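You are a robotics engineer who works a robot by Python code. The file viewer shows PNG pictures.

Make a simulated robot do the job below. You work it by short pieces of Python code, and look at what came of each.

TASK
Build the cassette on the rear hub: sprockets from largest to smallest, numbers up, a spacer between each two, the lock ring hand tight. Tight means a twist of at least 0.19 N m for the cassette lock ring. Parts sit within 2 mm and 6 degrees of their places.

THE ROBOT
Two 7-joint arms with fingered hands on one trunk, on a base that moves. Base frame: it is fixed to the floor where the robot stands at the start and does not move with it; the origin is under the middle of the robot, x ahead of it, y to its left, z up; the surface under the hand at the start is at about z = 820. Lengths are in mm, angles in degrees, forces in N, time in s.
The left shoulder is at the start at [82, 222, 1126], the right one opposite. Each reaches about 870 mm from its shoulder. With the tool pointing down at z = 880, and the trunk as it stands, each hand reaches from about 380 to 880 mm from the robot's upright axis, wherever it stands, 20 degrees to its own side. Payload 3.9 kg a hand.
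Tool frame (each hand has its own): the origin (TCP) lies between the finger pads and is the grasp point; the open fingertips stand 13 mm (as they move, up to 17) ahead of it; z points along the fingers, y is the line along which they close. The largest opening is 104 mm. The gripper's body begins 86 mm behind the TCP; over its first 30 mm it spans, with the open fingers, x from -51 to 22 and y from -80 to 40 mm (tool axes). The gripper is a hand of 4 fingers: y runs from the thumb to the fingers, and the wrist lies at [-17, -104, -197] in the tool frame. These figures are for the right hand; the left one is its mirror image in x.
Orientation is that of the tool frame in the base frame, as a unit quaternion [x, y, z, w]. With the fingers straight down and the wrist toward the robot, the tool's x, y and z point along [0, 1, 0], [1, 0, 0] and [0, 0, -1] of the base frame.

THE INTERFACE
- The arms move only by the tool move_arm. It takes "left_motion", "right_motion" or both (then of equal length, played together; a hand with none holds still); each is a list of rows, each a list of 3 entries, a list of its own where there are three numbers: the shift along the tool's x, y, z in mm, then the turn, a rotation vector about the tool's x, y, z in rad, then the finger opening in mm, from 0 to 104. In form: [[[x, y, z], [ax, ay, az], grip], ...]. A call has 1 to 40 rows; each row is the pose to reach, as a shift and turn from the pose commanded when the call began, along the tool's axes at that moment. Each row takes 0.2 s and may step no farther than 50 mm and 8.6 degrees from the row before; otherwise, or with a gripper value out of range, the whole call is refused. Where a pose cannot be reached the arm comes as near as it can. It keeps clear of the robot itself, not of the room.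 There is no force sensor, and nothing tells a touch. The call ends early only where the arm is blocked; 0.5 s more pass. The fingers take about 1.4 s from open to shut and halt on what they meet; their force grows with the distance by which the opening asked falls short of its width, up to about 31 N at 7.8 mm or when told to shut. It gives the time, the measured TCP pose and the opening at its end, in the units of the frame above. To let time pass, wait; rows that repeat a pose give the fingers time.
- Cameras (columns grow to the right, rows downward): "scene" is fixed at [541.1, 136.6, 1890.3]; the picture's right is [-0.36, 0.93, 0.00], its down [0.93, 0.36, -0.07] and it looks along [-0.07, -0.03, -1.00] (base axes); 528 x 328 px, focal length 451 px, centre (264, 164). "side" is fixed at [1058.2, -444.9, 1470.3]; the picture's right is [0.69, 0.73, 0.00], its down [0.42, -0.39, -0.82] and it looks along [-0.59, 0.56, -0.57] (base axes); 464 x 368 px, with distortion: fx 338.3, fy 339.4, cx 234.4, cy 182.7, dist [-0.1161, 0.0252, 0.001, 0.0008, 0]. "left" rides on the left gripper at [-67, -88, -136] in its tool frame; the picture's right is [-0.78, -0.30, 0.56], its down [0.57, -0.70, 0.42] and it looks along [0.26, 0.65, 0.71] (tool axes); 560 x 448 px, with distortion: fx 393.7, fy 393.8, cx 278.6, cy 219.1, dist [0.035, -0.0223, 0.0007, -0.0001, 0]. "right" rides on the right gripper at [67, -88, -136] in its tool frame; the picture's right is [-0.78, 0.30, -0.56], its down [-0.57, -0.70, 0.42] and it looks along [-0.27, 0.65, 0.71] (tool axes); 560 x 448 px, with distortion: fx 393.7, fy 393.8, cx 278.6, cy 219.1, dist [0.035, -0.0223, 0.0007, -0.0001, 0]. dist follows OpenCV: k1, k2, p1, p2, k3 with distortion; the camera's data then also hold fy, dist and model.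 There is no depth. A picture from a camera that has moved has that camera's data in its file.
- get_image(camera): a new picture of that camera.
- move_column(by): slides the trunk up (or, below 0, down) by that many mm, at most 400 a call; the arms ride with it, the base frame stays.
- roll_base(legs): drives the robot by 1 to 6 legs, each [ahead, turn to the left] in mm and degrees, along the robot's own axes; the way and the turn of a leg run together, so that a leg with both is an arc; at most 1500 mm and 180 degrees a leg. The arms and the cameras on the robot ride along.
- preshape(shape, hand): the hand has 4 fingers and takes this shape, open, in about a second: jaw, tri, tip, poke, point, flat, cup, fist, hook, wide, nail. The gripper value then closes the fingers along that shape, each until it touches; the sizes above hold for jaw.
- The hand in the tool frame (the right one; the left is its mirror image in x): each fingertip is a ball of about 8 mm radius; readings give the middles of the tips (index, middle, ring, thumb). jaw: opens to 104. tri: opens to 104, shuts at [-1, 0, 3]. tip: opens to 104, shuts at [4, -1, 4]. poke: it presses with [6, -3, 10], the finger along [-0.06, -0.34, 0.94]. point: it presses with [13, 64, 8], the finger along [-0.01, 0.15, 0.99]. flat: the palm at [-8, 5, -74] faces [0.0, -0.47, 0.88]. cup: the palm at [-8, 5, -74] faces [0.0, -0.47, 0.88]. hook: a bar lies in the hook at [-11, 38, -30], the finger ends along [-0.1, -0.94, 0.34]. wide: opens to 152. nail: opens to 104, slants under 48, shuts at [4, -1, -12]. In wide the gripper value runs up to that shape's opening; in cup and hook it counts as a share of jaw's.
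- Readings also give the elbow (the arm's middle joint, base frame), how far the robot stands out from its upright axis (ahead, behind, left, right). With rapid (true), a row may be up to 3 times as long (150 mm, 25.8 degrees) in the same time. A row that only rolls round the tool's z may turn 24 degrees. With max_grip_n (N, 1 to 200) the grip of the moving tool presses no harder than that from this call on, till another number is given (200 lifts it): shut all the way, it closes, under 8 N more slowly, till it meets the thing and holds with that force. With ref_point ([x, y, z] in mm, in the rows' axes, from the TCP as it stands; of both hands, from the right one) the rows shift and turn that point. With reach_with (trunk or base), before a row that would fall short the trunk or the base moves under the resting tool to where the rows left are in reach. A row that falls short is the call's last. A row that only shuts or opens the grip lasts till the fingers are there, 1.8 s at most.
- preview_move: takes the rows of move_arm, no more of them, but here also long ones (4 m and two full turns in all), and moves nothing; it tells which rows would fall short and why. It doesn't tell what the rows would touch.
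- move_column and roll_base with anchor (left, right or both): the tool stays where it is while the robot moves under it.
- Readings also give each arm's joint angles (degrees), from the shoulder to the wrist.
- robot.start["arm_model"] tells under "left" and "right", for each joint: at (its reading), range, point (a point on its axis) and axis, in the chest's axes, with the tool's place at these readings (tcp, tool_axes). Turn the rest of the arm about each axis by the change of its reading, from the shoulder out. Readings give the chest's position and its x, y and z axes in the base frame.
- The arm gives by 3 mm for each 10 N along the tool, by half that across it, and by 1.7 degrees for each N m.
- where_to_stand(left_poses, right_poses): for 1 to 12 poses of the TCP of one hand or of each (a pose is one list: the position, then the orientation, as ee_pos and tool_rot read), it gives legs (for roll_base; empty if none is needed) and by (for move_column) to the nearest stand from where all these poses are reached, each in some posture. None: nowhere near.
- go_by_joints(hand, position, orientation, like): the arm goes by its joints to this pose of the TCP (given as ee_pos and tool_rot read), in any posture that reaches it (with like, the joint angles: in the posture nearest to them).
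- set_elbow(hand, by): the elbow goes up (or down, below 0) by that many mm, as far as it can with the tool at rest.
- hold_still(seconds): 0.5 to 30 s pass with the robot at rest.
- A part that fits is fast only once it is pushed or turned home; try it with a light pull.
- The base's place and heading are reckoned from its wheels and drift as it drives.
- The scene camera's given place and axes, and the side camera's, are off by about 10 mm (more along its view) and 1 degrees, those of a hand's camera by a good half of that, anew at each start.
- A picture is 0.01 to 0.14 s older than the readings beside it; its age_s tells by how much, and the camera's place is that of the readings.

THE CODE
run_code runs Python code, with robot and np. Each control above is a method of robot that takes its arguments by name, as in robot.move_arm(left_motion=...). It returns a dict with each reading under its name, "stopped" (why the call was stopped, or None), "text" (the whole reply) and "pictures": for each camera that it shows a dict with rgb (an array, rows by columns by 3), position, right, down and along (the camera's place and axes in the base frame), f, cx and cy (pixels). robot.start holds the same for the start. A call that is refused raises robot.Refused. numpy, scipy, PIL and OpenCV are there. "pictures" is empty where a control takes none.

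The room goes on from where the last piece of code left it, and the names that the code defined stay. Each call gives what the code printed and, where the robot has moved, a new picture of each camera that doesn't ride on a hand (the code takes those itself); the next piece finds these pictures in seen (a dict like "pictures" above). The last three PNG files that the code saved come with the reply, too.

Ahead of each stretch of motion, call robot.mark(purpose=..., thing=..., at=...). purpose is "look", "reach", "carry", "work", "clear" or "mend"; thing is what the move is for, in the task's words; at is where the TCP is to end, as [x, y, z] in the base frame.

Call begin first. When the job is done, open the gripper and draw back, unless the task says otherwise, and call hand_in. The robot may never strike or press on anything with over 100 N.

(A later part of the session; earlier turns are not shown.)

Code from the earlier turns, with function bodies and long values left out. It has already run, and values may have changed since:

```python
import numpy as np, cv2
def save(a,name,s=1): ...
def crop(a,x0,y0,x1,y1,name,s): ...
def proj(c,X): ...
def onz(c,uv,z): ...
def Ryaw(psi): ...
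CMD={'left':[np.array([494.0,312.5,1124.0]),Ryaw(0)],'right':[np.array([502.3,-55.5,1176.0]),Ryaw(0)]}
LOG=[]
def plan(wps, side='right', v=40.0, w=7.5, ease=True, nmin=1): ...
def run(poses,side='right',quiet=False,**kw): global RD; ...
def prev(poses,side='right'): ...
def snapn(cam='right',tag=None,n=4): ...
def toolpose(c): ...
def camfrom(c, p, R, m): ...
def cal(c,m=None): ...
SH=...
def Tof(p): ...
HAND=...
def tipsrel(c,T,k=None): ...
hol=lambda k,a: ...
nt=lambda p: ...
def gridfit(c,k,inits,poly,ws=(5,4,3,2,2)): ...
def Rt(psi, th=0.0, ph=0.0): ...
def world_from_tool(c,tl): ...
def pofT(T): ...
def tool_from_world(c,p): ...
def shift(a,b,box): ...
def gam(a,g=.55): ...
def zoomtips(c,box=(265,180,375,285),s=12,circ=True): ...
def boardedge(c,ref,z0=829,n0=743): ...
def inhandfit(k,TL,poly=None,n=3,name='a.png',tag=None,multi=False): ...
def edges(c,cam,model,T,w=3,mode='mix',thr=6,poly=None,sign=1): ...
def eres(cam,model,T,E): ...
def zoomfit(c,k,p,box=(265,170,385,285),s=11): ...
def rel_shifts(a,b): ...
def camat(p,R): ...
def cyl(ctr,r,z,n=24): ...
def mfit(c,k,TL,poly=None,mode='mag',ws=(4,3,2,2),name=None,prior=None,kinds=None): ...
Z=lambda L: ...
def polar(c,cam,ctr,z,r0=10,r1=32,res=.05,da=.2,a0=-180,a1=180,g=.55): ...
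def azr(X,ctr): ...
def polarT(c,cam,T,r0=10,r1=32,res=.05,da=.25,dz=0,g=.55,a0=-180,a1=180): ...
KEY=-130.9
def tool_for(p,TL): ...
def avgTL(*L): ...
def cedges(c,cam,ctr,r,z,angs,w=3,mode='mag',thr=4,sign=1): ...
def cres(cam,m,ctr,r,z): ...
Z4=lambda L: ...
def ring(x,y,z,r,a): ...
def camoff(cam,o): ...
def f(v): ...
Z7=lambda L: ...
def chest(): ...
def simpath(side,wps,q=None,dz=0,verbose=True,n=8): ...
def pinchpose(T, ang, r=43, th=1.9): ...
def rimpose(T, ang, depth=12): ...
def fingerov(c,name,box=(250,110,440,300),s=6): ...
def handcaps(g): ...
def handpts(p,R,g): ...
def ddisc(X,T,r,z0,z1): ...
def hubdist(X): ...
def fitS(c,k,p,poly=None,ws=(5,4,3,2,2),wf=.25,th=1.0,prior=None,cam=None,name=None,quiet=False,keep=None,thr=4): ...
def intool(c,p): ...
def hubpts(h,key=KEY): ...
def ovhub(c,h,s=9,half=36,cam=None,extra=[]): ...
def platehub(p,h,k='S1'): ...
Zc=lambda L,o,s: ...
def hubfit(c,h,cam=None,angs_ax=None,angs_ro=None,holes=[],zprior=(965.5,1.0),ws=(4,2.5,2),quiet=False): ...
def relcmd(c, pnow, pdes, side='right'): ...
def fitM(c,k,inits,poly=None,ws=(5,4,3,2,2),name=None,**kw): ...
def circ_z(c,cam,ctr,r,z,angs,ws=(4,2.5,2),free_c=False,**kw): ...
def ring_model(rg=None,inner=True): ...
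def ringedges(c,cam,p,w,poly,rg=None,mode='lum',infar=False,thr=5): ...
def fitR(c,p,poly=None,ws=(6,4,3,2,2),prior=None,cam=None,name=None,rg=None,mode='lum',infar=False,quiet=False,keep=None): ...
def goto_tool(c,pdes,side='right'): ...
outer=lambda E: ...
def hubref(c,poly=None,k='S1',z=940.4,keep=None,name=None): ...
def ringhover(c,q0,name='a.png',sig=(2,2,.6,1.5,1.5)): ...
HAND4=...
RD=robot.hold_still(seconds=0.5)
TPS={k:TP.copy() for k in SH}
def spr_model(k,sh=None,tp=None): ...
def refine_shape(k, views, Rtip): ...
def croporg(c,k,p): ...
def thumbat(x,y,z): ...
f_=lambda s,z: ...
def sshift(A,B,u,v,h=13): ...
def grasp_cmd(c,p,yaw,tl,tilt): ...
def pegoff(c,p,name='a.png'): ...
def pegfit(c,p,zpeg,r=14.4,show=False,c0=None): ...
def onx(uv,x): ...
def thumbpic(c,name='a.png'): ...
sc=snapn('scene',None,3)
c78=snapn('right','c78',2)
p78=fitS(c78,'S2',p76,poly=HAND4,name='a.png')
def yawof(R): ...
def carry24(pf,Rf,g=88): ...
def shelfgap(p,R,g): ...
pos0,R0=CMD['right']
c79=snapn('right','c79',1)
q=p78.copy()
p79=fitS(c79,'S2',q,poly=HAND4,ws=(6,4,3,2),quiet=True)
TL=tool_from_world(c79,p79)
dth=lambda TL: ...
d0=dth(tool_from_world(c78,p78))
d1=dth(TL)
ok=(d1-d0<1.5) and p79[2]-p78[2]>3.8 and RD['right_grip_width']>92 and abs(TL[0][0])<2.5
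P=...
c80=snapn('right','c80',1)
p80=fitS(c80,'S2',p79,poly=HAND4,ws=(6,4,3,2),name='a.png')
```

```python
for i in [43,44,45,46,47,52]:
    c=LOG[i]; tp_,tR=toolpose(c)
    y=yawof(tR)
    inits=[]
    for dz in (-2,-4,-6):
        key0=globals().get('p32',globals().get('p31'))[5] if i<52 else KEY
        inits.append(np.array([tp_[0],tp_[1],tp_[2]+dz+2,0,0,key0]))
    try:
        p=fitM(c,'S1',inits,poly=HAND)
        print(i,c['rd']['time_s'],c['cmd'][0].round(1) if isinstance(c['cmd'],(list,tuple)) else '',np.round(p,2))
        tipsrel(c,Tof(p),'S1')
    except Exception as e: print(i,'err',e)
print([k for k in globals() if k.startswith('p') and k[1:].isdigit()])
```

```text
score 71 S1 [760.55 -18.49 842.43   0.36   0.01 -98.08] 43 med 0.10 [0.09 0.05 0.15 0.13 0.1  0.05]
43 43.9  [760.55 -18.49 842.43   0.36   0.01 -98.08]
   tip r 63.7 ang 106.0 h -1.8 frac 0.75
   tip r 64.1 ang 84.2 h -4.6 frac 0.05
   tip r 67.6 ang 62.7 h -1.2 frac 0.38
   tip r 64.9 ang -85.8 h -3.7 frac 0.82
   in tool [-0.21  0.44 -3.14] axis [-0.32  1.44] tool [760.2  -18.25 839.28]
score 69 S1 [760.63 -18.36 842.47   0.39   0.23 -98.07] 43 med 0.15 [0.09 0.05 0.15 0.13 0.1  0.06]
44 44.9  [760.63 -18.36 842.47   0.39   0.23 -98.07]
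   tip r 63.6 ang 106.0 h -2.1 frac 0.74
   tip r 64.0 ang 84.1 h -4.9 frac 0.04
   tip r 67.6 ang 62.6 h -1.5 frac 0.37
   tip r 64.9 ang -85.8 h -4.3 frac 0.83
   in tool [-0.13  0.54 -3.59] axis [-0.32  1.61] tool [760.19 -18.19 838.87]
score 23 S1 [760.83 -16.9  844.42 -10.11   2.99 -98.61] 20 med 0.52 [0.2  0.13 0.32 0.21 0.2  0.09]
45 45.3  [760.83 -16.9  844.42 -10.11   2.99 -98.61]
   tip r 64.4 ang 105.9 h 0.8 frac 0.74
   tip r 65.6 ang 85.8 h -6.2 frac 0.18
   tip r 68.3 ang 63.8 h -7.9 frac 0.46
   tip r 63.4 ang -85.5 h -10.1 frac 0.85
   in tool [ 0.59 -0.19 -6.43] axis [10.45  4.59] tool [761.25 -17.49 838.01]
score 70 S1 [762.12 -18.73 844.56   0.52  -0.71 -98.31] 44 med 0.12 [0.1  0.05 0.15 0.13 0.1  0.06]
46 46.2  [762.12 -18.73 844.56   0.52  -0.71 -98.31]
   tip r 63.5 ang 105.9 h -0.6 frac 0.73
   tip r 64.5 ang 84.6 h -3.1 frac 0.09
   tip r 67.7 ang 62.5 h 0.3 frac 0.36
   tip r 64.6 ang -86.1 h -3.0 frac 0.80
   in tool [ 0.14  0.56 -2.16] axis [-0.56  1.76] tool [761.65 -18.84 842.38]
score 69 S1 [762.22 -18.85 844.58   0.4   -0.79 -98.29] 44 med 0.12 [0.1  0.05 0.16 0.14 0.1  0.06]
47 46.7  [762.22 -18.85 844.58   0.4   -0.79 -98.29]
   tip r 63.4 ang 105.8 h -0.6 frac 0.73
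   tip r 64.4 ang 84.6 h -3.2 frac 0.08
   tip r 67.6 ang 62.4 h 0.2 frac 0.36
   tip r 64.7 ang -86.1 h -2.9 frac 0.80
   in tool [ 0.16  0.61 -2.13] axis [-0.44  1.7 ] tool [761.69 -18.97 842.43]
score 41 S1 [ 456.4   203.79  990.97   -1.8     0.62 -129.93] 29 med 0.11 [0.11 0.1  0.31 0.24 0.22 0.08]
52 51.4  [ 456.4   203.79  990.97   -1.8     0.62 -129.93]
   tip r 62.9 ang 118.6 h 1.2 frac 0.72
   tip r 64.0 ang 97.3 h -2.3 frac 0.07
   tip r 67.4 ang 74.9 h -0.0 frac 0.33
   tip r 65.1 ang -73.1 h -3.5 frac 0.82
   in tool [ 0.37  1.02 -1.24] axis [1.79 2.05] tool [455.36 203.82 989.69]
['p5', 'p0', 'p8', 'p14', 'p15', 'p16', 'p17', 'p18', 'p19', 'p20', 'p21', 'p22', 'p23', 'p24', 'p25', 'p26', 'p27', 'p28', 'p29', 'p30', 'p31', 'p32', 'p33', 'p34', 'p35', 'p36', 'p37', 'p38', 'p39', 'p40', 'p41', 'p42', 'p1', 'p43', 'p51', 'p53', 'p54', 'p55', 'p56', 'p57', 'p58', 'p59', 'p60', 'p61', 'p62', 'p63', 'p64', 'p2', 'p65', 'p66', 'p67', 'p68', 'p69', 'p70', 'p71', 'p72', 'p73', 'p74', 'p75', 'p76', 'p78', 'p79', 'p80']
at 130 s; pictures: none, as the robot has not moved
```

```python
pos0,R0=CMD['right']
run([(pos0,R0,88)])
c81=snapn('right','c81',1)
p81=fitS(c81,'S2',p80,poly=HAND4,ws=(6,4,3,2))
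tipsrel(c81,Tof(p81),'S2')
print(c81['rd']['time_s'],dth(tool_from_world(c80,p80)),dth(tool_from_world(c81,p81)))
```

```text
t 129.9 stop None pos [656.4, 189.7, 847.1] d [-2.4 -1.5 -0.1] yaw 5.1 drot [ 0.21 -0.08  0.11] grip 92.2
   tips [[12.0, 55.4, 4.0], [-11.0, 55.4, 3.7], [-33.9, 49.3, -0.4], [-0.3, -55.5, 1.6]] q [97.4, 48.4, -104.1, 86.3, -114.0, 60.2, -89.1] elbow [494.1, -134.5, 1207.3] chest [38.2, 9.4, 1120.5]
S2 [657.3  189.75 843.78   1.81  -0.88 170.9 ] 51 med 0.08 [0.09 0.05 0.14 0.11 0.12 0.05]
   tip r 56.3 ang -154.0 h -1.6 frac 0.23
   tip r 56.3 ang -177.6 h -0.7 frac 0.66
   tip r 59.8 ang 159.2 h 3.9 frac 0.11
   tip r 55.8 ang 15.0 h 1.3 frac 0.50
   in tool [0.52 0.32 2.76] axis [-1.39 -0.08] tool [656.98 189.18 846.52]
129.9 3.6204859543156567 2.834782056745507
at 130 s; pictures: scene, side
```

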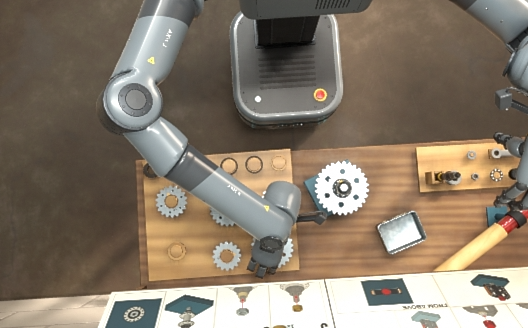

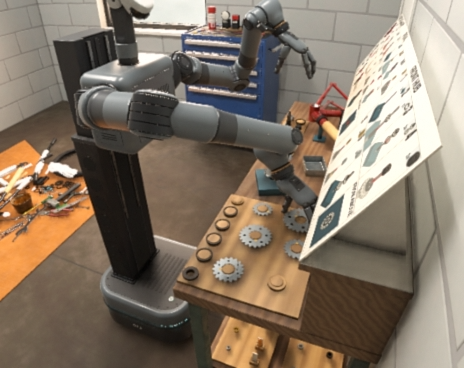

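```python
run([(pos0,R0,88)]*2)
c82=snapn('right','c82',1)
p82=fitS(c82,'S2',p81,poly=HAND4,ws=(6,4,3,2))
tipsrel(c82,Tof(p82),'S2')
print(c82['rd']['time_s'],dth(tool_from_world(c81,p81)),dth(tool_from_world(c82,p82)))
import cv2
def strip(cs,box,name,s=4):
    ims=[cv2.resize(np.asarray(gam(c['rgb']) if False else c['rgb'])[box[1]:box[3],box[0]:box[2]].astype(np.uint8),None,fx=s,fy=s,interpolation=cv2.INTER_CUBIC) for c in cs]
    im=np.hstack(ims); im=(255*(im/255.)**0.6).astype(np.uint8); save(im,name)
strip([c78,c79,c81,c82],(200,340,330,448),'a.png',3)
```

```text
t 130.4 stop None pos [656.2, 189.7, 847.0] d [-2.6 -1.5 -0.2] yaw 5.1 drot [ 0.21 -0.08  0.11] grip 92.2
   tips [[12.0, 55.4, 4.0], [-11.0, 55.4, 3.7], [-33.9, 49.3, -0.4], [-0.3, -55.5, 1.6]] q [97.4, 48.3, -104.1, 86.3, -114.0, 60.2, -89.1] elbow [498.3, -135.5, 1209.1] chest [38.1, 9.4, 1120.5]
S2 [657.22 189.76 843.74   1.84  -0.9  170.94] 51 med 0.08 [0.09 0.05 0.14 0.11 0.12 0.06]
   tip r 56.2 ang -154.1 h -1.6 frac 0.23
   tip r 56.2 ang -177.6 h -0.7 frac 0.66
   tip r 59.8 ang 159.2 h 3.9 frac 0.11
   tip r 55.9 ang 15.0 h 1.3 frac 0.50
   in tool [0.52 0.35 2.78] axis [-1.42 -0.11] tool [656.87 189.19 846.51]
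130.4 2.834782056745507 2.8861827401757227
at 130 s; pictures: scene, side, a.png
```

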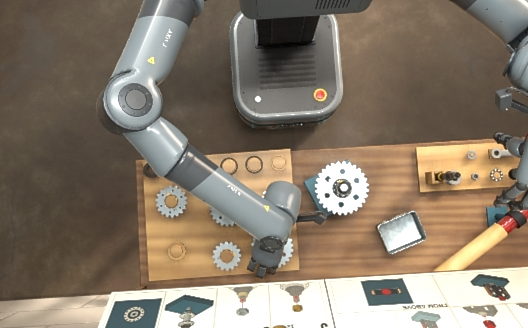

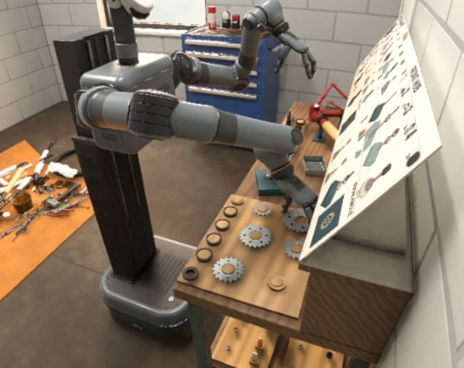

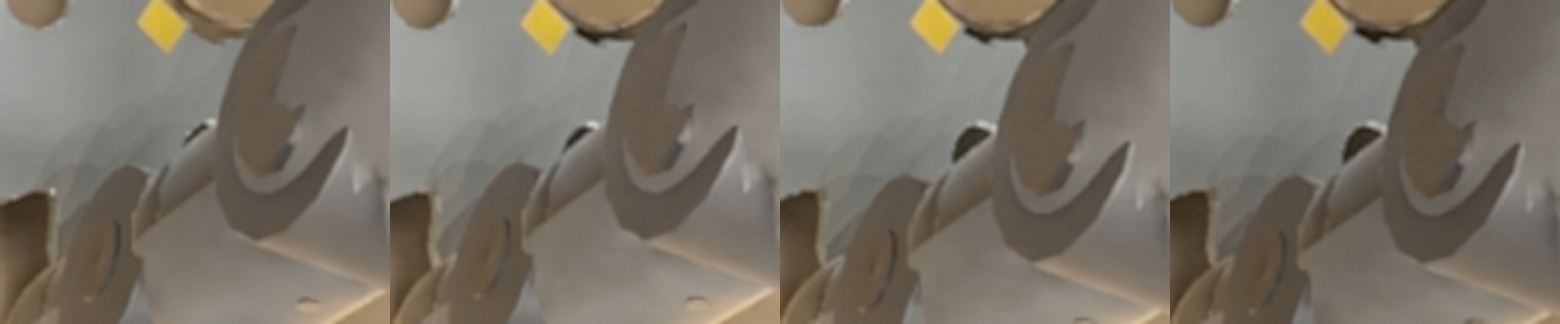

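```python
TL=tool_from_world(c82,p82)
pf,Rf=tool_for(np.array([470.5,279.0,968.2,0,0,KEY]),TL); pf=pf+[0.3,0.7,0]
print(pf,yawof(Rf))
W=[(pos0+[-4,1.5,7],Rt(6,0.8),88),(np.array([620,206,873.]),Rt(15,0.8),88),(np.array([578,228,949.]),Rt(36,0.8),88),(np.array([532,250,980.]),Rt(52,0.8),88),(pf+[9,-4,6],Ryaw(yawof(Rf)-1)@Ryaw(yawof(Rf)).T@Rf,88),(pf,Rf,88)]
P=plan(W,v=38,w=7)
print(len(P))
run(P)
c83=snapn('right','c83',3)
p83=fitS(c83,'S2',world_from_tool(c83,TL),poly=HAND4,ws=(8,5,3,2,2),name='a.png'); tipsrel(c83,Tof(p83),'S2')
save(c83['rgb'],'b.png',2)
```

```text
[471.04435155 279.18833962 970.992602  ] 63.296085792308574
11
t 133.7 stop None pos [469.7, 277.6, 971.0] d [-1.3 -1.6  0. ] yaw 63.2 drot [-0.03 -0.01 -0.12] grip 86.6
   tips [[12.0, 51.9, 4.3], [-11.3, 51.7, 3.9], [-34.2, 50.5, 0.0], [-0.3, -53.3, 3.4]] q [106.8, 53.2, -93.4, 104.2, -94.5, 47.6, -137.8] elbow [483.5, -146.4, 1259.6] chest [39.4, 8.9, 1122.9]
S2 [ 468.9   275.91  970.38   -1.38    3.38 -133.72] 16 med 0.55 [0.3  0.16 0.49 0.43 0.19 0.17]
   tip r 55.7 ang -151.6 h -2.7 frac 0.39
   tip r 55.7 ang -175.7 h -0.8 frac 0.79
   tip r 63.3 ang 163.7 h 4.6 frac 0.41
   tip r 50.6 ang 18.4 h -5.9 frac 0.73
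   in tool [ 0.68 -2.52 -0.2 ] axis [-3.8   2.68] tool [470.65 277.86 970.18]
at 134 s; pictures: scene, side, a.png, b.png
```

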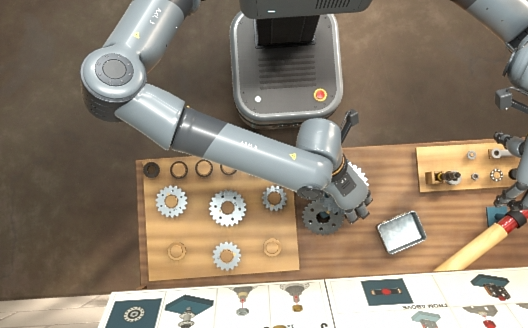

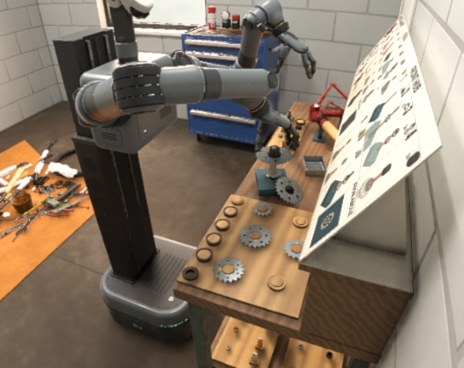

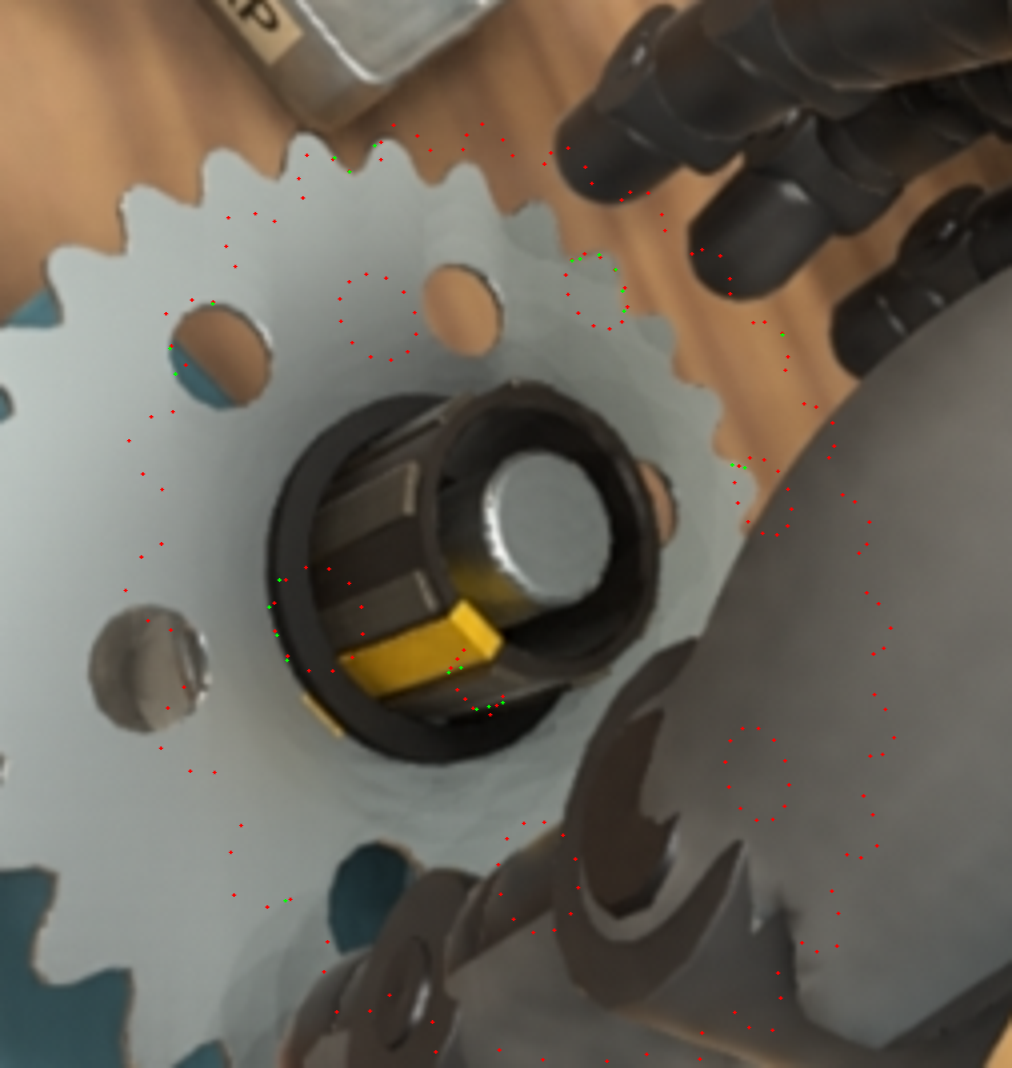

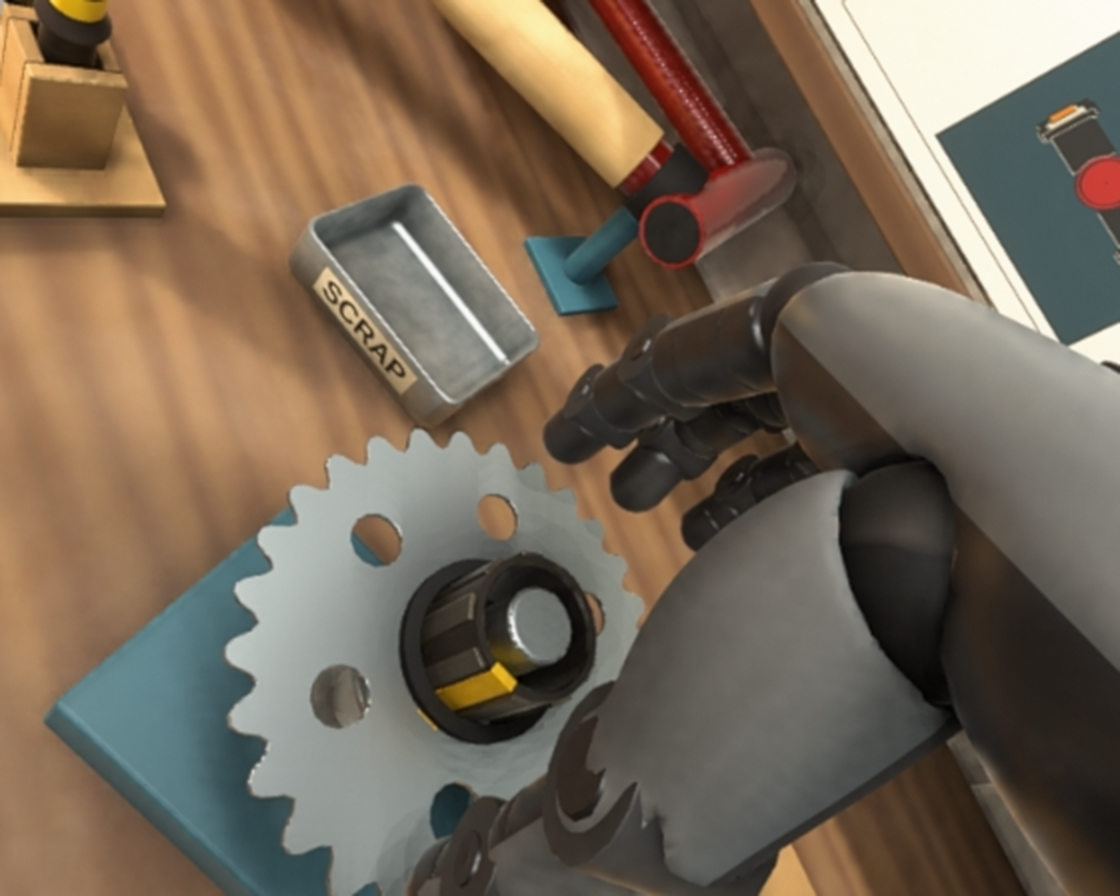

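```python
sc5=snapn('scene','sc5',6); sd5=snapn('side','sd5',6)
crop(sc5['rgb'],270,140,400,260,'a.png',8)
crop(sd5['rgb'],235,130,335,230,'b.png',10)
print(sc5['rd']['time_s'])
```

```text
133.7
at 134 s; pictures: a.png, b.png
```

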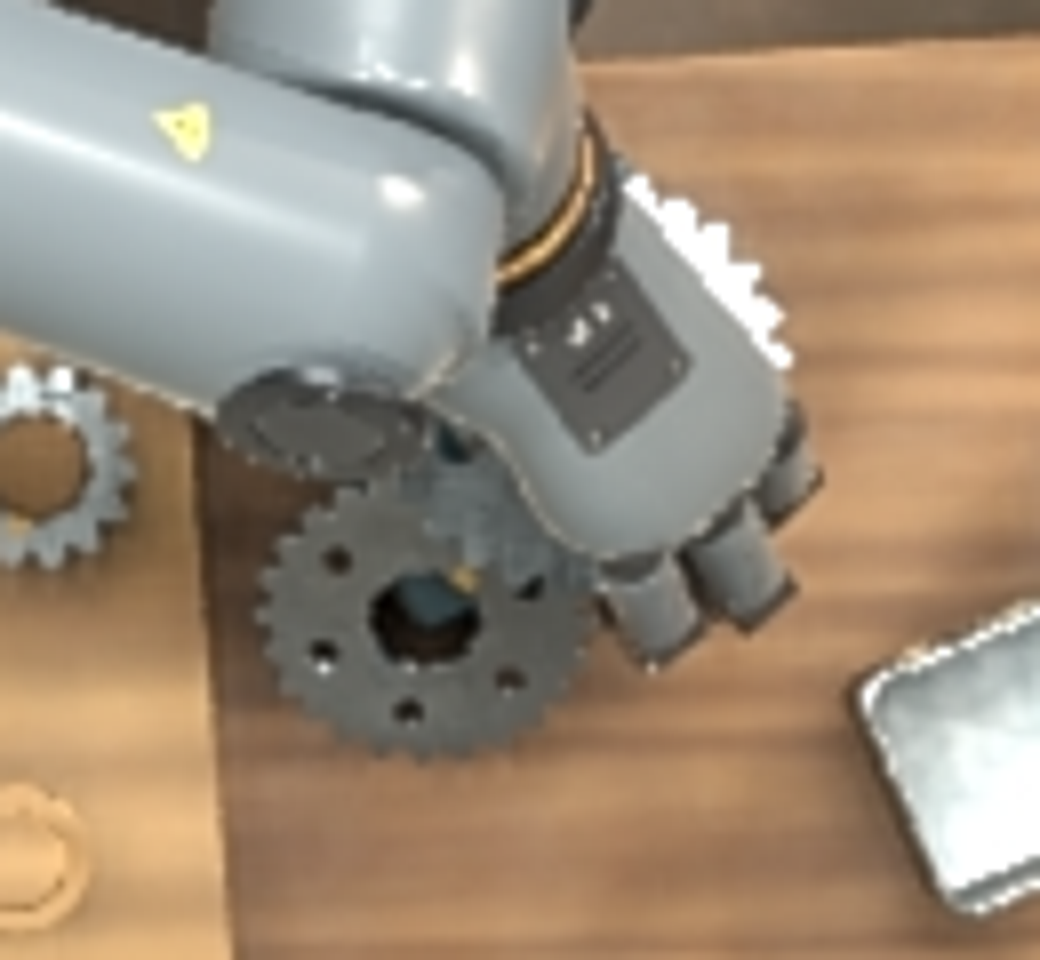

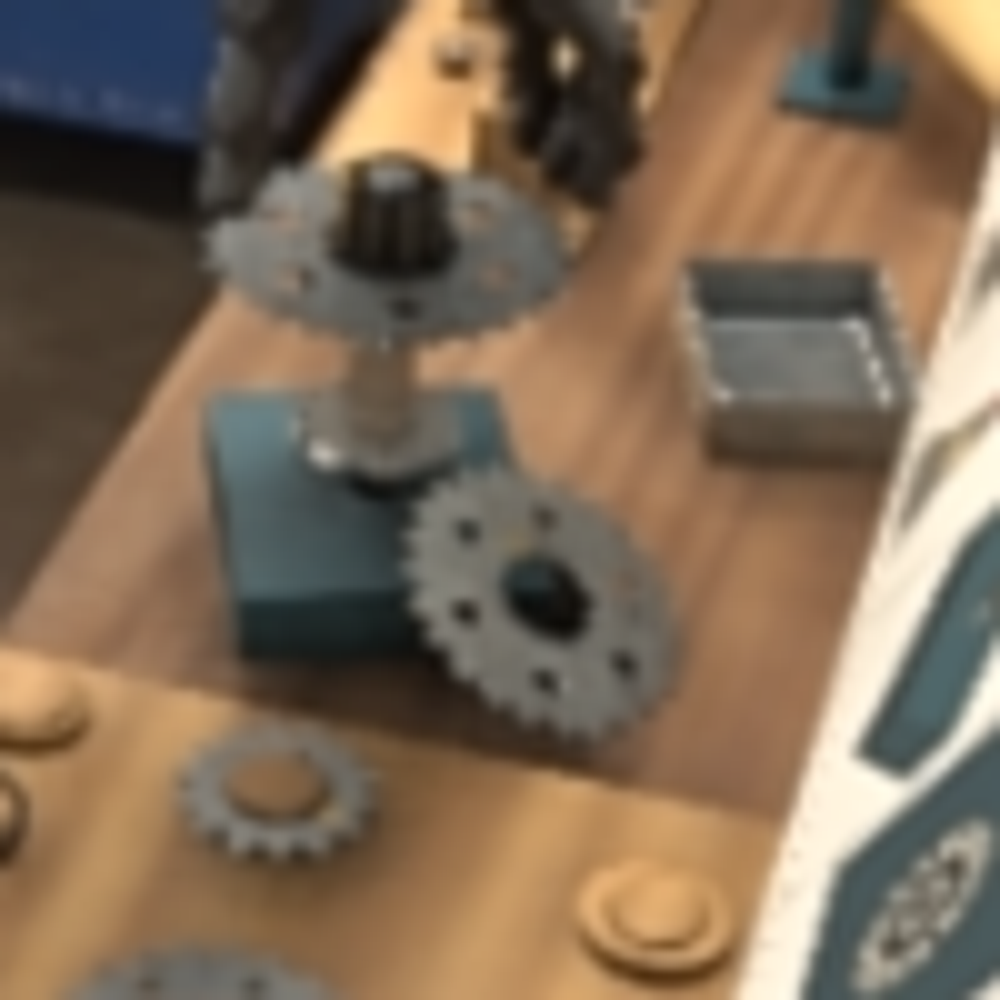

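```python
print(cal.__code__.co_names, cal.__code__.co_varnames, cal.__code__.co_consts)
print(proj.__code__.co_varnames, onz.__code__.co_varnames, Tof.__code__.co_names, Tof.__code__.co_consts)
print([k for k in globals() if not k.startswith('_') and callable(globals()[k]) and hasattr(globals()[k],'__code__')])
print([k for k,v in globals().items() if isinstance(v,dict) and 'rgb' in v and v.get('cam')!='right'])
X,rr=handpts(np.zeros(3),np.eye(3),100); print(np.c_[X,rr].round(0).tolist())
print(SH['S2'],TPS if len(str(TPS))<400 else type(TPS))
```

```text
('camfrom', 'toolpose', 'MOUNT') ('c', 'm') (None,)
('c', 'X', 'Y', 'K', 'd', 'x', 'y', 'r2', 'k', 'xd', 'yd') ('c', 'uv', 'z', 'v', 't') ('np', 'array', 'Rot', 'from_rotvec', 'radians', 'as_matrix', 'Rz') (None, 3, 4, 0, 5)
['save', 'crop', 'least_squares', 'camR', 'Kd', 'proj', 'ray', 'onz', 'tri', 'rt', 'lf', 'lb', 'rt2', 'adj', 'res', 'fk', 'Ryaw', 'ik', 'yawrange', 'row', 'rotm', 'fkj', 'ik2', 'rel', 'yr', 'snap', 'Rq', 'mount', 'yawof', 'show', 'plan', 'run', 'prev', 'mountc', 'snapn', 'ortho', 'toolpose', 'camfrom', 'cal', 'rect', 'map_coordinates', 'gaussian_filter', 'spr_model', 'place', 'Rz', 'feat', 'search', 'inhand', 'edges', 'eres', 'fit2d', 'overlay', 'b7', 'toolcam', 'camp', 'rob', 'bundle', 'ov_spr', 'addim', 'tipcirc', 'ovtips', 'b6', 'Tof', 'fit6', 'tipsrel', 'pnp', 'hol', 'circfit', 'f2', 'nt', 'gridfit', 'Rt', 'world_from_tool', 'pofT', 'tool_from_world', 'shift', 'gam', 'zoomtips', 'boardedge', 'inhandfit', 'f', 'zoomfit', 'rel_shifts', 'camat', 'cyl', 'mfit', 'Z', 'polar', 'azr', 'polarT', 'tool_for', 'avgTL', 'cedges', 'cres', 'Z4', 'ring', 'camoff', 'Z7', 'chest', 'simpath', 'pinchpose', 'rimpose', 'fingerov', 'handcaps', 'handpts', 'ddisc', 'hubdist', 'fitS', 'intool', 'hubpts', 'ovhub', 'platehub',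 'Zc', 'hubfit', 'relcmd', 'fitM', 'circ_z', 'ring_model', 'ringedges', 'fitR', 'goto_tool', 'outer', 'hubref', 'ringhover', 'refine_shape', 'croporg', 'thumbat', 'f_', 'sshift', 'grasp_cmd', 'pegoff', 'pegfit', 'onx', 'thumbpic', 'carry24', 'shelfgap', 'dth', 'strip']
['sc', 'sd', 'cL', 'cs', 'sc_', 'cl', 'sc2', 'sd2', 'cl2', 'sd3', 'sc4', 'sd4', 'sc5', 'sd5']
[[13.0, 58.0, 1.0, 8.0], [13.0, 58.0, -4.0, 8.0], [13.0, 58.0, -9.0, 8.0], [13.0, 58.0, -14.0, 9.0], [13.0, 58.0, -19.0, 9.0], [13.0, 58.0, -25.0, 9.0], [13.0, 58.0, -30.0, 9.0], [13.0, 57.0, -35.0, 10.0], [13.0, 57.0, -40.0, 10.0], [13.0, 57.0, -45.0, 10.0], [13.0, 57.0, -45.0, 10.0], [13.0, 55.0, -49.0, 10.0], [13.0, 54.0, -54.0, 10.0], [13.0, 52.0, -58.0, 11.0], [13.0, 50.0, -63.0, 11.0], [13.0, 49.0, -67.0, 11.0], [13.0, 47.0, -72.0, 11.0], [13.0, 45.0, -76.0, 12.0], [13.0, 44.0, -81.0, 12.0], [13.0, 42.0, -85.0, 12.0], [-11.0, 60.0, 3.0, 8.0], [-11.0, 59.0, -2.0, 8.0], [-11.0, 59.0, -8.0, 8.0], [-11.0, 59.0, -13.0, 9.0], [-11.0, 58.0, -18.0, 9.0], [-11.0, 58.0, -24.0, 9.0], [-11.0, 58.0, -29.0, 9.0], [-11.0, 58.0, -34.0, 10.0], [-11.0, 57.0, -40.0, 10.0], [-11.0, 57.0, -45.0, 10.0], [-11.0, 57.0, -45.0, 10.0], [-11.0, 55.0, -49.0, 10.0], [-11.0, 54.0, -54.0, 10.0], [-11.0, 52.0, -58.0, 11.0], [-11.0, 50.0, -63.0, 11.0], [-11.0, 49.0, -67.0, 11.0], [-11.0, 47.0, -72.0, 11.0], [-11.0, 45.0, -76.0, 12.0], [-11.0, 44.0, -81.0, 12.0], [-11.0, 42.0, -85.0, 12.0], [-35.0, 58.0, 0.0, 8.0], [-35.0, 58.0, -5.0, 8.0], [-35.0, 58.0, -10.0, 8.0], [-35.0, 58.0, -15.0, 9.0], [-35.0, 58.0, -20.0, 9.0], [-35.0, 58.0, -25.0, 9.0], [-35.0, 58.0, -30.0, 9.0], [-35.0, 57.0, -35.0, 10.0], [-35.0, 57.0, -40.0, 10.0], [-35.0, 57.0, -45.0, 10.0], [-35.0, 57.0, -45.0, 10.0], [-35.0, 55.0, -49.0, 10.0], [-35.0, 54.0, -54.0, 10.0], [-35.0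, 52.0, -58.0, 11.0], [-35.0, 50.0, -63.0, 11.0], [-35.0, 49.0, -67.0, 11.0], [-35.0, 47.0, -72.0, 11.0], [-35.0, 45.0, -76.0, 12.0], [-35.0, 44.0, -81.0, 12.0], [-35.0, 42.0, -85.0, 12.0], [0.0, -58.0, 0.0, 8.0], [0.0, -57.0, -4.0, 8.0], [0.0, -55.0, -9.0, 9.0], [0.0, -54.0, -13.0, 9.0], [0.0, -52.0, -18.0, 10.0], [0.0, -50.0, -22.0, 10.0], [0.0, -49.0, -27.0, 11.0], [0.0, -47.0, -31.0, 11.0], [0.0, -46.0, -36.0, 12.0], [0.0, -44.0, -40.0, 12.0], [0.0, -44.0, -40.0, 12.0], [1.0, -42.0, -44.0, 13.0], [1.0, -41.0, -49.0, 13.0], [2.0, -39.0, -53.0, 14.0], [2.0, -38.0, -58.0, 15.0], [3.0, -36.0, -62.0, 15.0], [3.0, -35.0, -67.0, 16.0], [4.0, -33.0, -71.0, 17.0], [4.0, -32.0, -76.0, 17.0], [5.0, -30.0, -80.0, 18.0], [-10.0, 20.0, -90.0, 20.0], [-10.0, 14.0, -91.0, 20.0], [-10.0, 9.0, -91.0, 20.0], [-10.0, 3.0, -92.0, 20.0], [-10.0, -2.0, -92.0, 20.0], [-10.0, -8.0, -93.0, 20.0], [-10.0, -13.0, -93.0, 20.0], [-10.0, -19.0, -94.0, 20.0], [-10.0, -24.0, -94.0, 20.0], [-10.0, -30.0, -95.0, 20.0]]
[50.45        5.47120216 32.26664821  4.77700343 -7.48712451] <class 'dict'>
at 134 s; pictures: none, as the robot has not moved
```

```python
from scipy.spatial.transform import Rotation as Rot
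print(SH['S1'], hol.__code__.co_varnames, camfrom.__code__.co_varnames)
def holes(k,p,n=6):
    T=Tof(p); sh=SH[k]
    a=np.radians(sh[4]+np.arange(n)*360/n)
    L=np.c_[sh[2]*np.cos(a),sh[2]*np.sin(a),np.zeros(n)]
    return T[0]+L@T[1].T
def circ(p,r,n=48,dz=0):
    T=Tof(p); a=np.linspace(0,2*np.pi,n,endpoint=False)
    return T[0]+np.c_[r*np.cos(a),r*np.sin(a),np.full(n,dz)]@T[1].T
from PIL import Image, ImageDraw
def draw(c,cam,box,s,sets,name,g=1.0):
    im=cv2.resize(np.asarray(c['rgb'])[box[1]:box[3],box[0]:box[2]].astype(np.uint8),None,fx=s,fy=s,interpolation=cv2.INTER_CUBIC)
    im=(255*(im/255.)**g).astype(np.uint8)
    I=Image.fromarray(im); D=ImageDraw.Draw(I)
    for X,col in sets:
        uv=np.atleast_2d(proj(cam,np.atleast_2d(X)))
        for u,v in uv[:,:2]:
            x=(u-box[0]+.5)*s; y=(v-box[1]+.5)*s
            D.ellipse([x-1.6,y-1.6,x+1.6,y+1.6],fill=col)
    I.save(name)
pS1=np.array([470.5,279,940.7,0,0,-131.2]); pPeg=np.array([657.5,190.0,839.6,0,0,0])
sets=[(holes('S1',pS1),'red'),(circ(pS1,58.4),'red'),(circ(pPeg,14.4,16),'lime'),(circ(pPeg+[0,0,-2.3,0,0,0],22.5,24),'lime'),(np.array([470.5,279,965.7]),'cyan')]
draw(sc,sc,(250,140,400,270),7,sets,'a.png')
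draw(sd5,sd5,(235,130,335,240),9,sets,'b.png')
```

```text
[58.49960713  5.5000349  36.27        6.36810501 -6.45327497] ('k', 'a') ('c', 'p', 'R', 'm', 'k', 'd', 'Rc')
at 134 s; pictures: a.png, b.png
```

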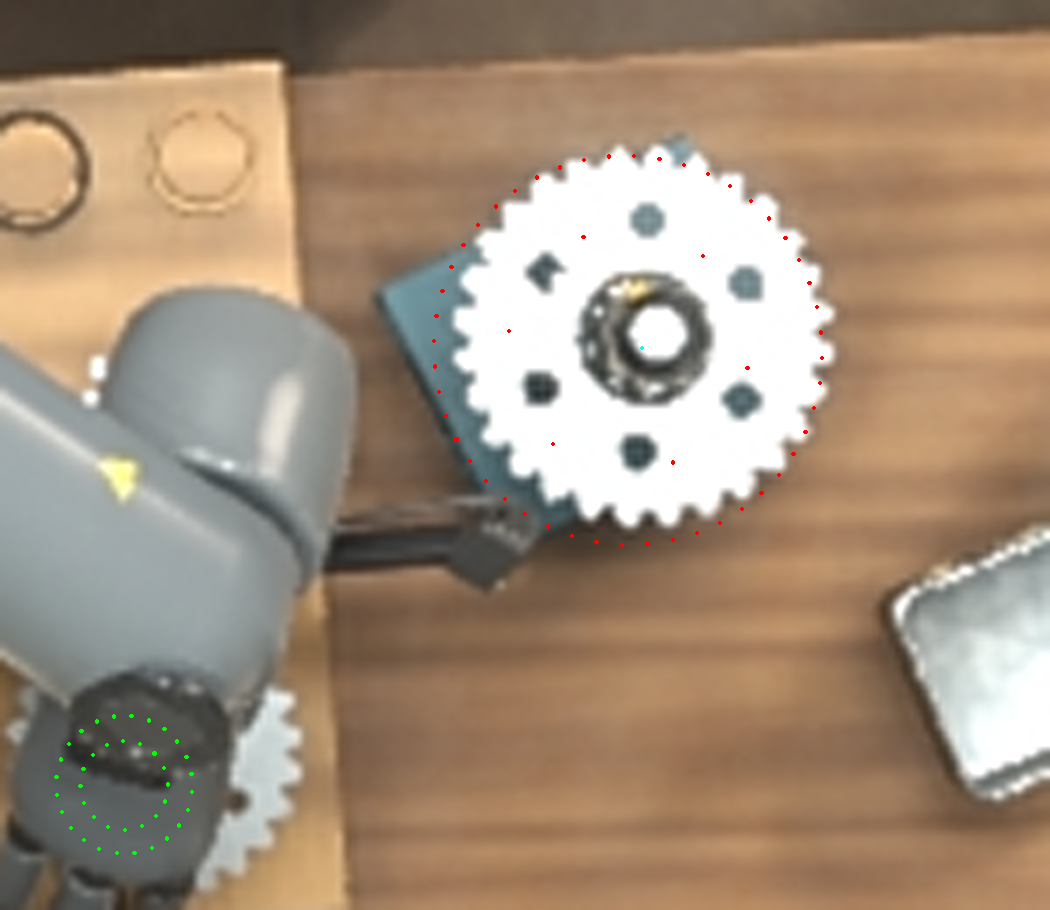

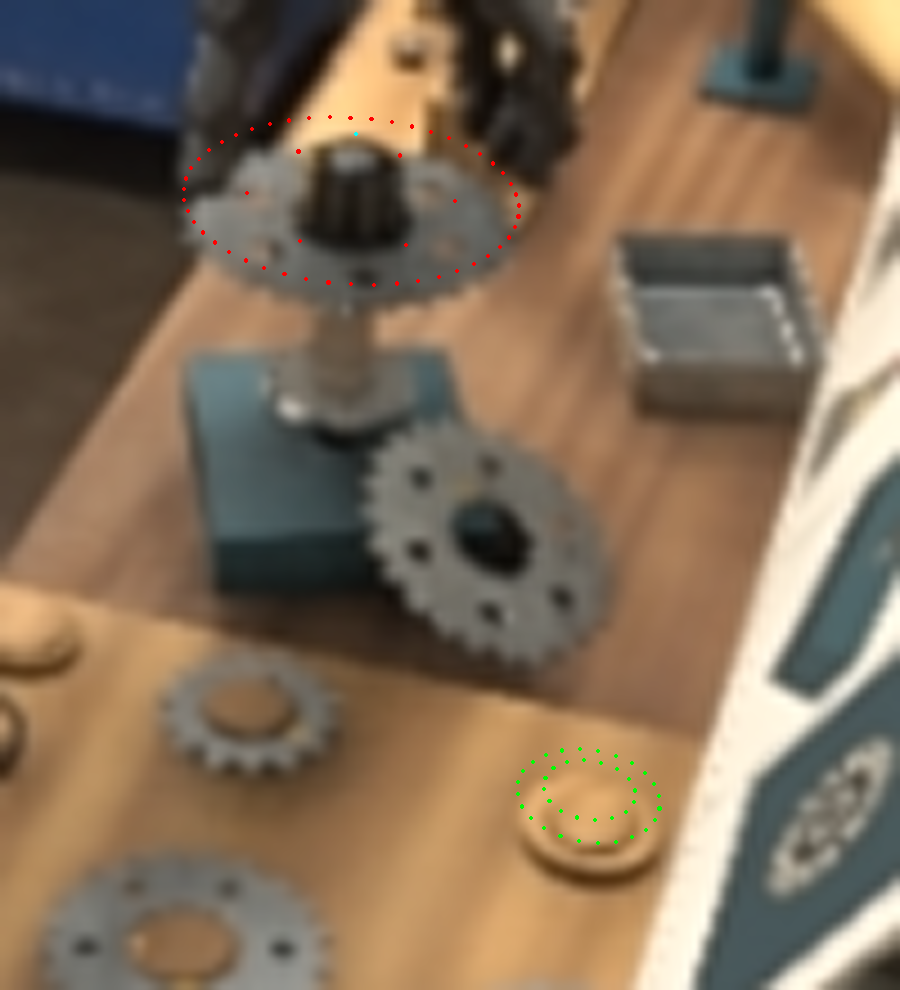

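```python
def holes(k,p,n=6):
    T=Tof(p); sh=SH[k]
    a=np.radians(30+np.arange(n)*360/n)
    return T[0]+np.c_[sh[2]*np.cos(a),sh[2]*np.sin(a),np.zeros(n)]@T[1].T
scC=dict(sc5); scC['cx']=sc5['cx']+2.4; scC['cy']=sc5['cy']-1.7
sdC=dict(sd5); sdC['cx']=sd5['cx']-0.1; sdC['cy']=sd5['cy']+3.05
uvS=np.array([(337,560),(323,655),(408,711),(510,680),(530,588),(425,617),(462,578)])/8+[270,140]-.5
uvD=np.array([(465,528),(462,610),(545,680),(623,663),(630,583),(545,518),(546,595),(520,542)])/10+[235,130]-.5
def mpts(p):
    T=Tof(p); H=holes('S2',p)
    return H,T[0],T[0]+T[1][:,0]*20.5
def resid(p):
    H,C,K=mpts(p)
    a=proj(scC,np.vstack([H[1:6],C,K]))[:,:2]-uvS
    b=proj(sdC,np.vstack([H[1:6],H[0],C,K]))[:,:2]-uvD
    low=circ(p,48.6,360,-1.85)[:,2].min()-820
    return np.r_[a.ravel(),b.ravel(),low*0.3]
from scipy.optimize import least_squares as lsq
r=lsq(resid,[560,265,845,-12,27,163.]); pF=r.x; print(pF.round(1),np.abs(r.fun).round(1))
T=Tof(pF); nz=T[1][:,2]; print('normal',nz.round(3),'tilt',np.degrees(np.arccos(nz[2])),'az',np.degrees(np.arctan2(nz[1],nz[0])))
sets=[(holes('S2',pF),'red'),(circ(pF,50.4),'red'),(circ(pF,17,24),'red'),(holes('S1',pS1),'yellow'),(circ(pPeg,14.4,16),'lime'),(circ(pPeg+[0,0,-2.3,0,0,0],22.5,24),'lime')]
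draw(sc5,scC,(250,140,400,270),7,sets,'a.png',0.7)
draw(sd5,sdC,(235,130,335,240),9,sets,'b.png',0.7)
```

```text
[543.4 276.9 847.5 -21.2  36.4 146.6] [4.5 0.1 0.9 2.2 4.7 1.5 3.9 0.8 1.  3.  0.3 0.9 3.4 1.8 0.4 2.8 5.6 3.7 4.2 0.2 1.7 3.5 7.2 4.2 5.4 1.3 0.7 0.2 0.9 0.  2. ]
normal [0.58  0.338 0.741] tilt 42.153752824083966 az 30.25453897575791
at 134 s; pictures: a.png, b.png
```

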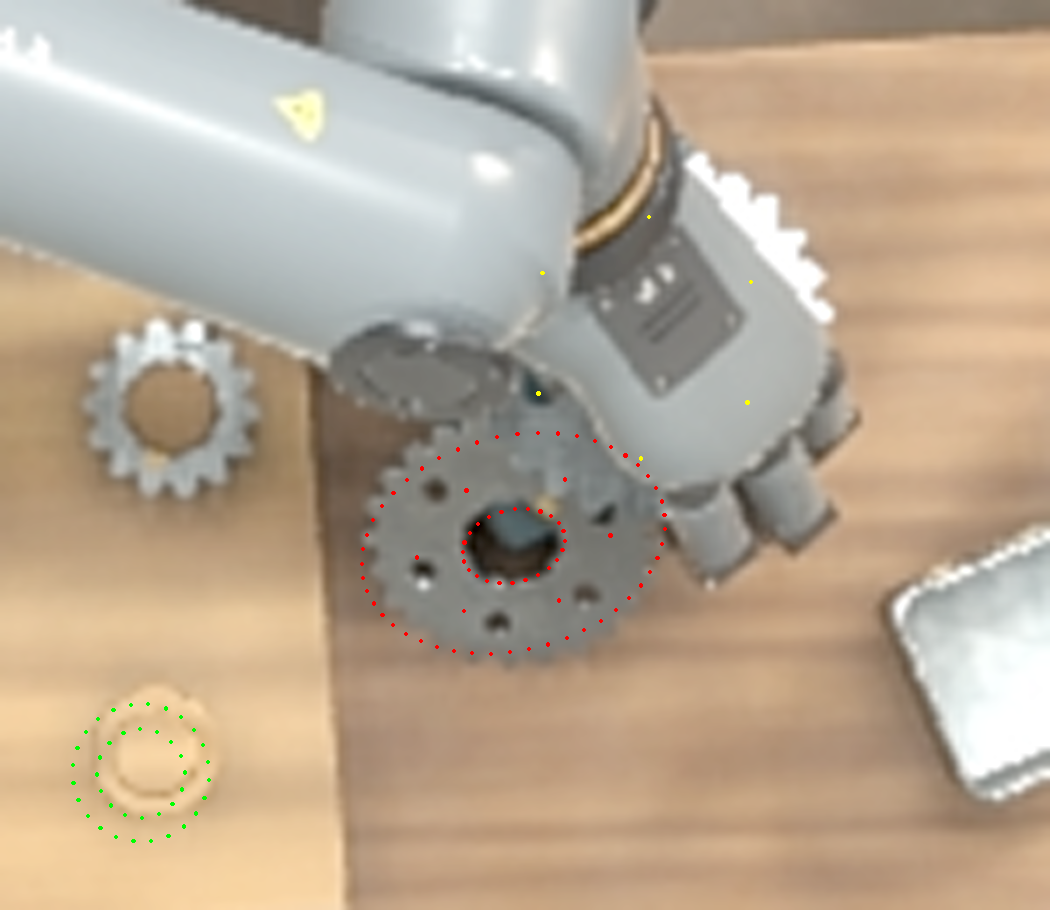

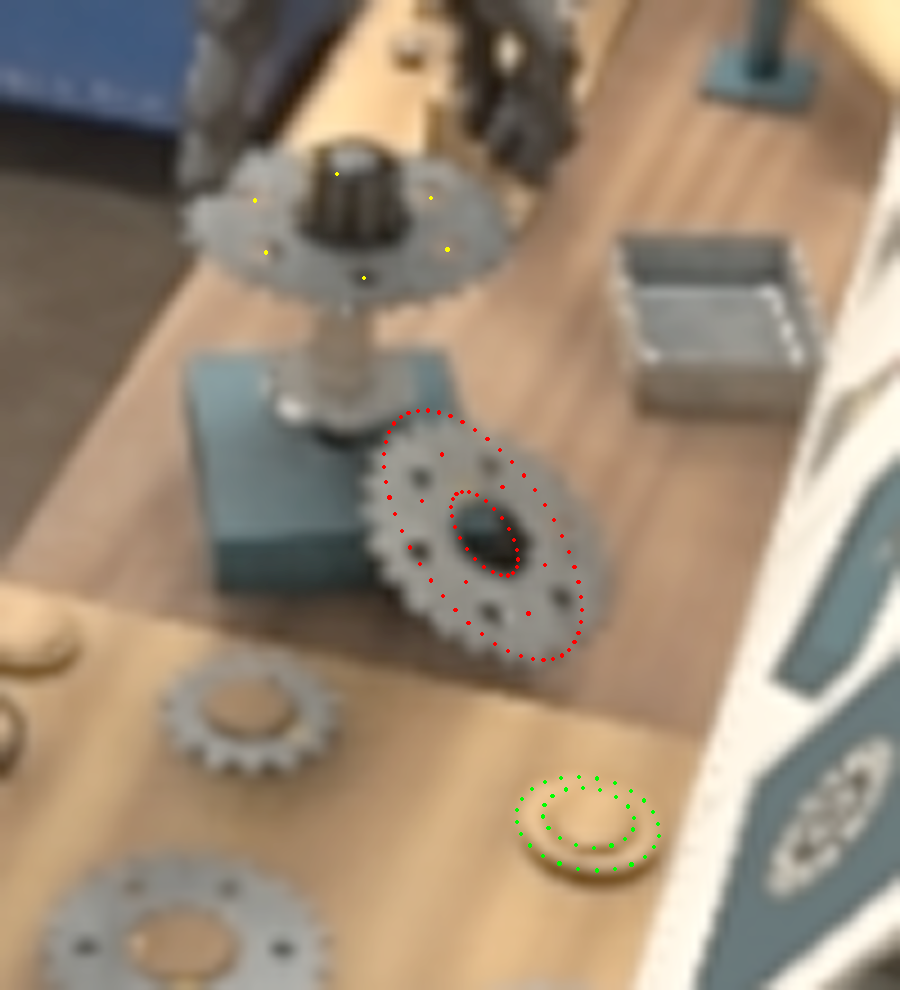

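```python
scC['cx']=sc5['cx']+3.0; scC['cy']=sc5['cy']-3.0
def resid(p):
    H,C,K=mpts(p)
    a=proj(scC,np.vstack([H[1:6],C,K]))[:,:2]-uvS
    b=proj(sdC,np.vstack([H,C,K]))[:,:2]-uvD
    low=circ(p,48.6,360,-1.85)[:,2].min()-820
    return np.r_[a.ravel(),b.ravel(),low*0.15]
r=lsq(resid,[545,275,845,-12,27,163.]); pF=r.x; print(pF.round(1),r.fun.round(1))
T=Tof(pF); nz=T[1][:,2]; print('normal',nz.round(3),'tilt',np.degrees(np.arccos(nz[2])),'az',np.degrees(np.arctan2(nz[1],nz[0])))
sets=[(holes('S2',pF),'red'),(circ(pF,50.4),'red'),(circ(pF,17,24),'red'),(holes('S1',pS1),'yellow'),(circ(pPeg,14.4,16),'lime'),(circ(pPeg+[0,0,-2.3,0,0,0],22.5,24),'lime')]
def bench(X): X=np.atleast_2d(X); return np.c_[0.905*X[:,0]+0.424*X[:,1],-0.424*X[:,0]+0.905*X[:,1],X[:,2]].round(1)
f7=lambda u,v:np.array([u/7+250-.5,v/7+140-.5]); f9=lambda u,v:np.array([u/9+235-.5,v/9+130-.5])
print('disc',bench(pF[:3]),'hub',bench(pS1[:3]))
print('board edge',bench([onz(scC,f7(*q),829.6) for q in [(287,63),(312,400),(325,620),(348,905)]]))
print('board edge side',bench([onz(sdC,f9(*q),829.6) for q in [(10,585),(350,657),(690,740)]]))
for z in (845,850): print('base top corners side',z,bench([onz(sdC,f9(*q),z) for q in [(185,355),(212,538),(447,352),(478,530)]]))
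print('base bottom',bench([onz(sdC,f9(*q),820) for q in [(218,592)]]))
for z in (845,850): print('base top scene',bench([onz(scC,f7(*q),z) for q in [(377,293),(682,135),(520,552)]]))
print('tray',bench([onz(scC,f7(*q),850) for q in [(885,600),(985,800)]]))
draw(sc5,scC,(250,140,400,270),7,sets,'a.png',0.7)
draw(sd5,sdC,(235,130,335,240),9,sets,'b.png',0.7)
```

```text
[546.3 275.6 848.1  -2.8  30.6 164.2] [-0.3  0.  -0.3 -0.1  0.1  0.5  0.4  0.4 -0.   0.1 -0.1  0.6  0.8 -0.3  0.2  0.   0.2  0.1 -0.3  0.1 -0.3  0.2 -1.  -0.1 -0.  -0.3 -0.3  0.2 -0.4 -0.1  0.3]
normal [0.509 0.047 0.86 ] tilt 30.735368954893858 az 5.305720713398221
disc [[611.3  17.8 848.1]] hub [[544.1  53.  940.7]]
Traceback (most recent call last):
  File "code173", line 14, in <module>
    print('board edge',bench([onz(scC,f7(*q),829.6) for q in [(287,63),(312,400),(325,620),(348,905)]]))
                       ~~~~~^^^^^^^^^^^^^^^^^^^^^^^^^^^^^^^^^^^^^^^^^^^^^^^^^^^^^^^^^^^^^^^^^^^^^^^^^^^
  File "code173", line 11, in bench
    def bench(X): X=np.atleast_2d(X); return np.c_[0.905*X[:,0]+0.424*X[:,1],-0.424*X[:,0]+0.905*X[:,1],X[:,2]].round(1)
                                                                      ~^^^^^
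IndexError: index 1 is out of bounds for axis 1 with size 1
at 134 s; pictures: none, as the robot has not moved
```

```python
def bench(X): X=np.asarray(X).reshape(-1,3); return np.c_[0.905*X[:,0]+0.424*X[:,1],-0.424*X[:,0]+0.905*X[:,1],X[:,2]].round(1)
print('board edge',bench([onz(scC,f7(*q),829.6) for q in [(287,63),(312,400),(325,620),(348,905)]]))
print('board edge side',bench([onz(sdC,f9(*q),829.6) for q in [(10,585),(350,657),(690,740)]]))
for z in (845,850): print('base top corners side',z,bench([onz(sdC,f9(*q),z) for q in [(185,355),(212,538),(447,352),(478,530)]]))
print('base bottom',bench([onz(sdC,f9(*q),820) for q in [(218,592)]]))
for z in (845,850): print('base top scene',bench([onz(scC,f7(*q),z) for q in [(377,293),(682,135),(520,552)]]))
print('tray',bench([onz(scC,f7(*q),850) for q in [(885,600),(985,800)]]))
draw(sc5,scC,(250,140,400,270),7,sets,'a.png',0.7)
draw(sd5,sdC,(235,130,335,240),9,sets,'b.png',0.7)
print(Rt(0,10,0).round(2),Rt(0,0,10).round(2))
```

```text
board edge [[446.3 -43.4 829.6]
 [560.1 -43.  829.6]
 [633.3 -43.8 829.6]
 [727.2 -42.9 829.6]]
board edge side [[456.  -47.  829.6]
 [579.3 -42.7 829.6]
 [697.2 -44.4 829.6]]
base top corners side 845 [[472.2  96.1 845. ]
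 [519.6 -14.4 845. ]
 [565.6 135.5 845. ]
 [605.8  24.8 845. ]]
base top corners side 850 [[474.6  88.5 850. ]
 [521.6 -21.1 850. ]
 [567.2 127.6 850. ]
 [607.1  17.8 850. ]]
base bottom [[521.9 -11.5 820. ]]
base top scene [[526.1 -19.9 845. ]
 [480.5  84.9 845. ]
 [614.2  20.9 845. ]]
base top scene [[526.2 -20.4 850. ]
 [480.8  84.  850. ]
 [613.8  20.3 850. ]]
tray [[637.3 138.2 850. ]
 [703.9 165.3 850. ]]
[[ 0.    0.98  0.17]
 [ 1.    0.    0.  ]
 [ 0.    0.17 -0.98]] [[ 0.    1.    0.  ]
 [ 0.98  0.   -0.17]
 [-0.17  0.   -0.98]]
at 134 s; pictures: a.png, b.png
```

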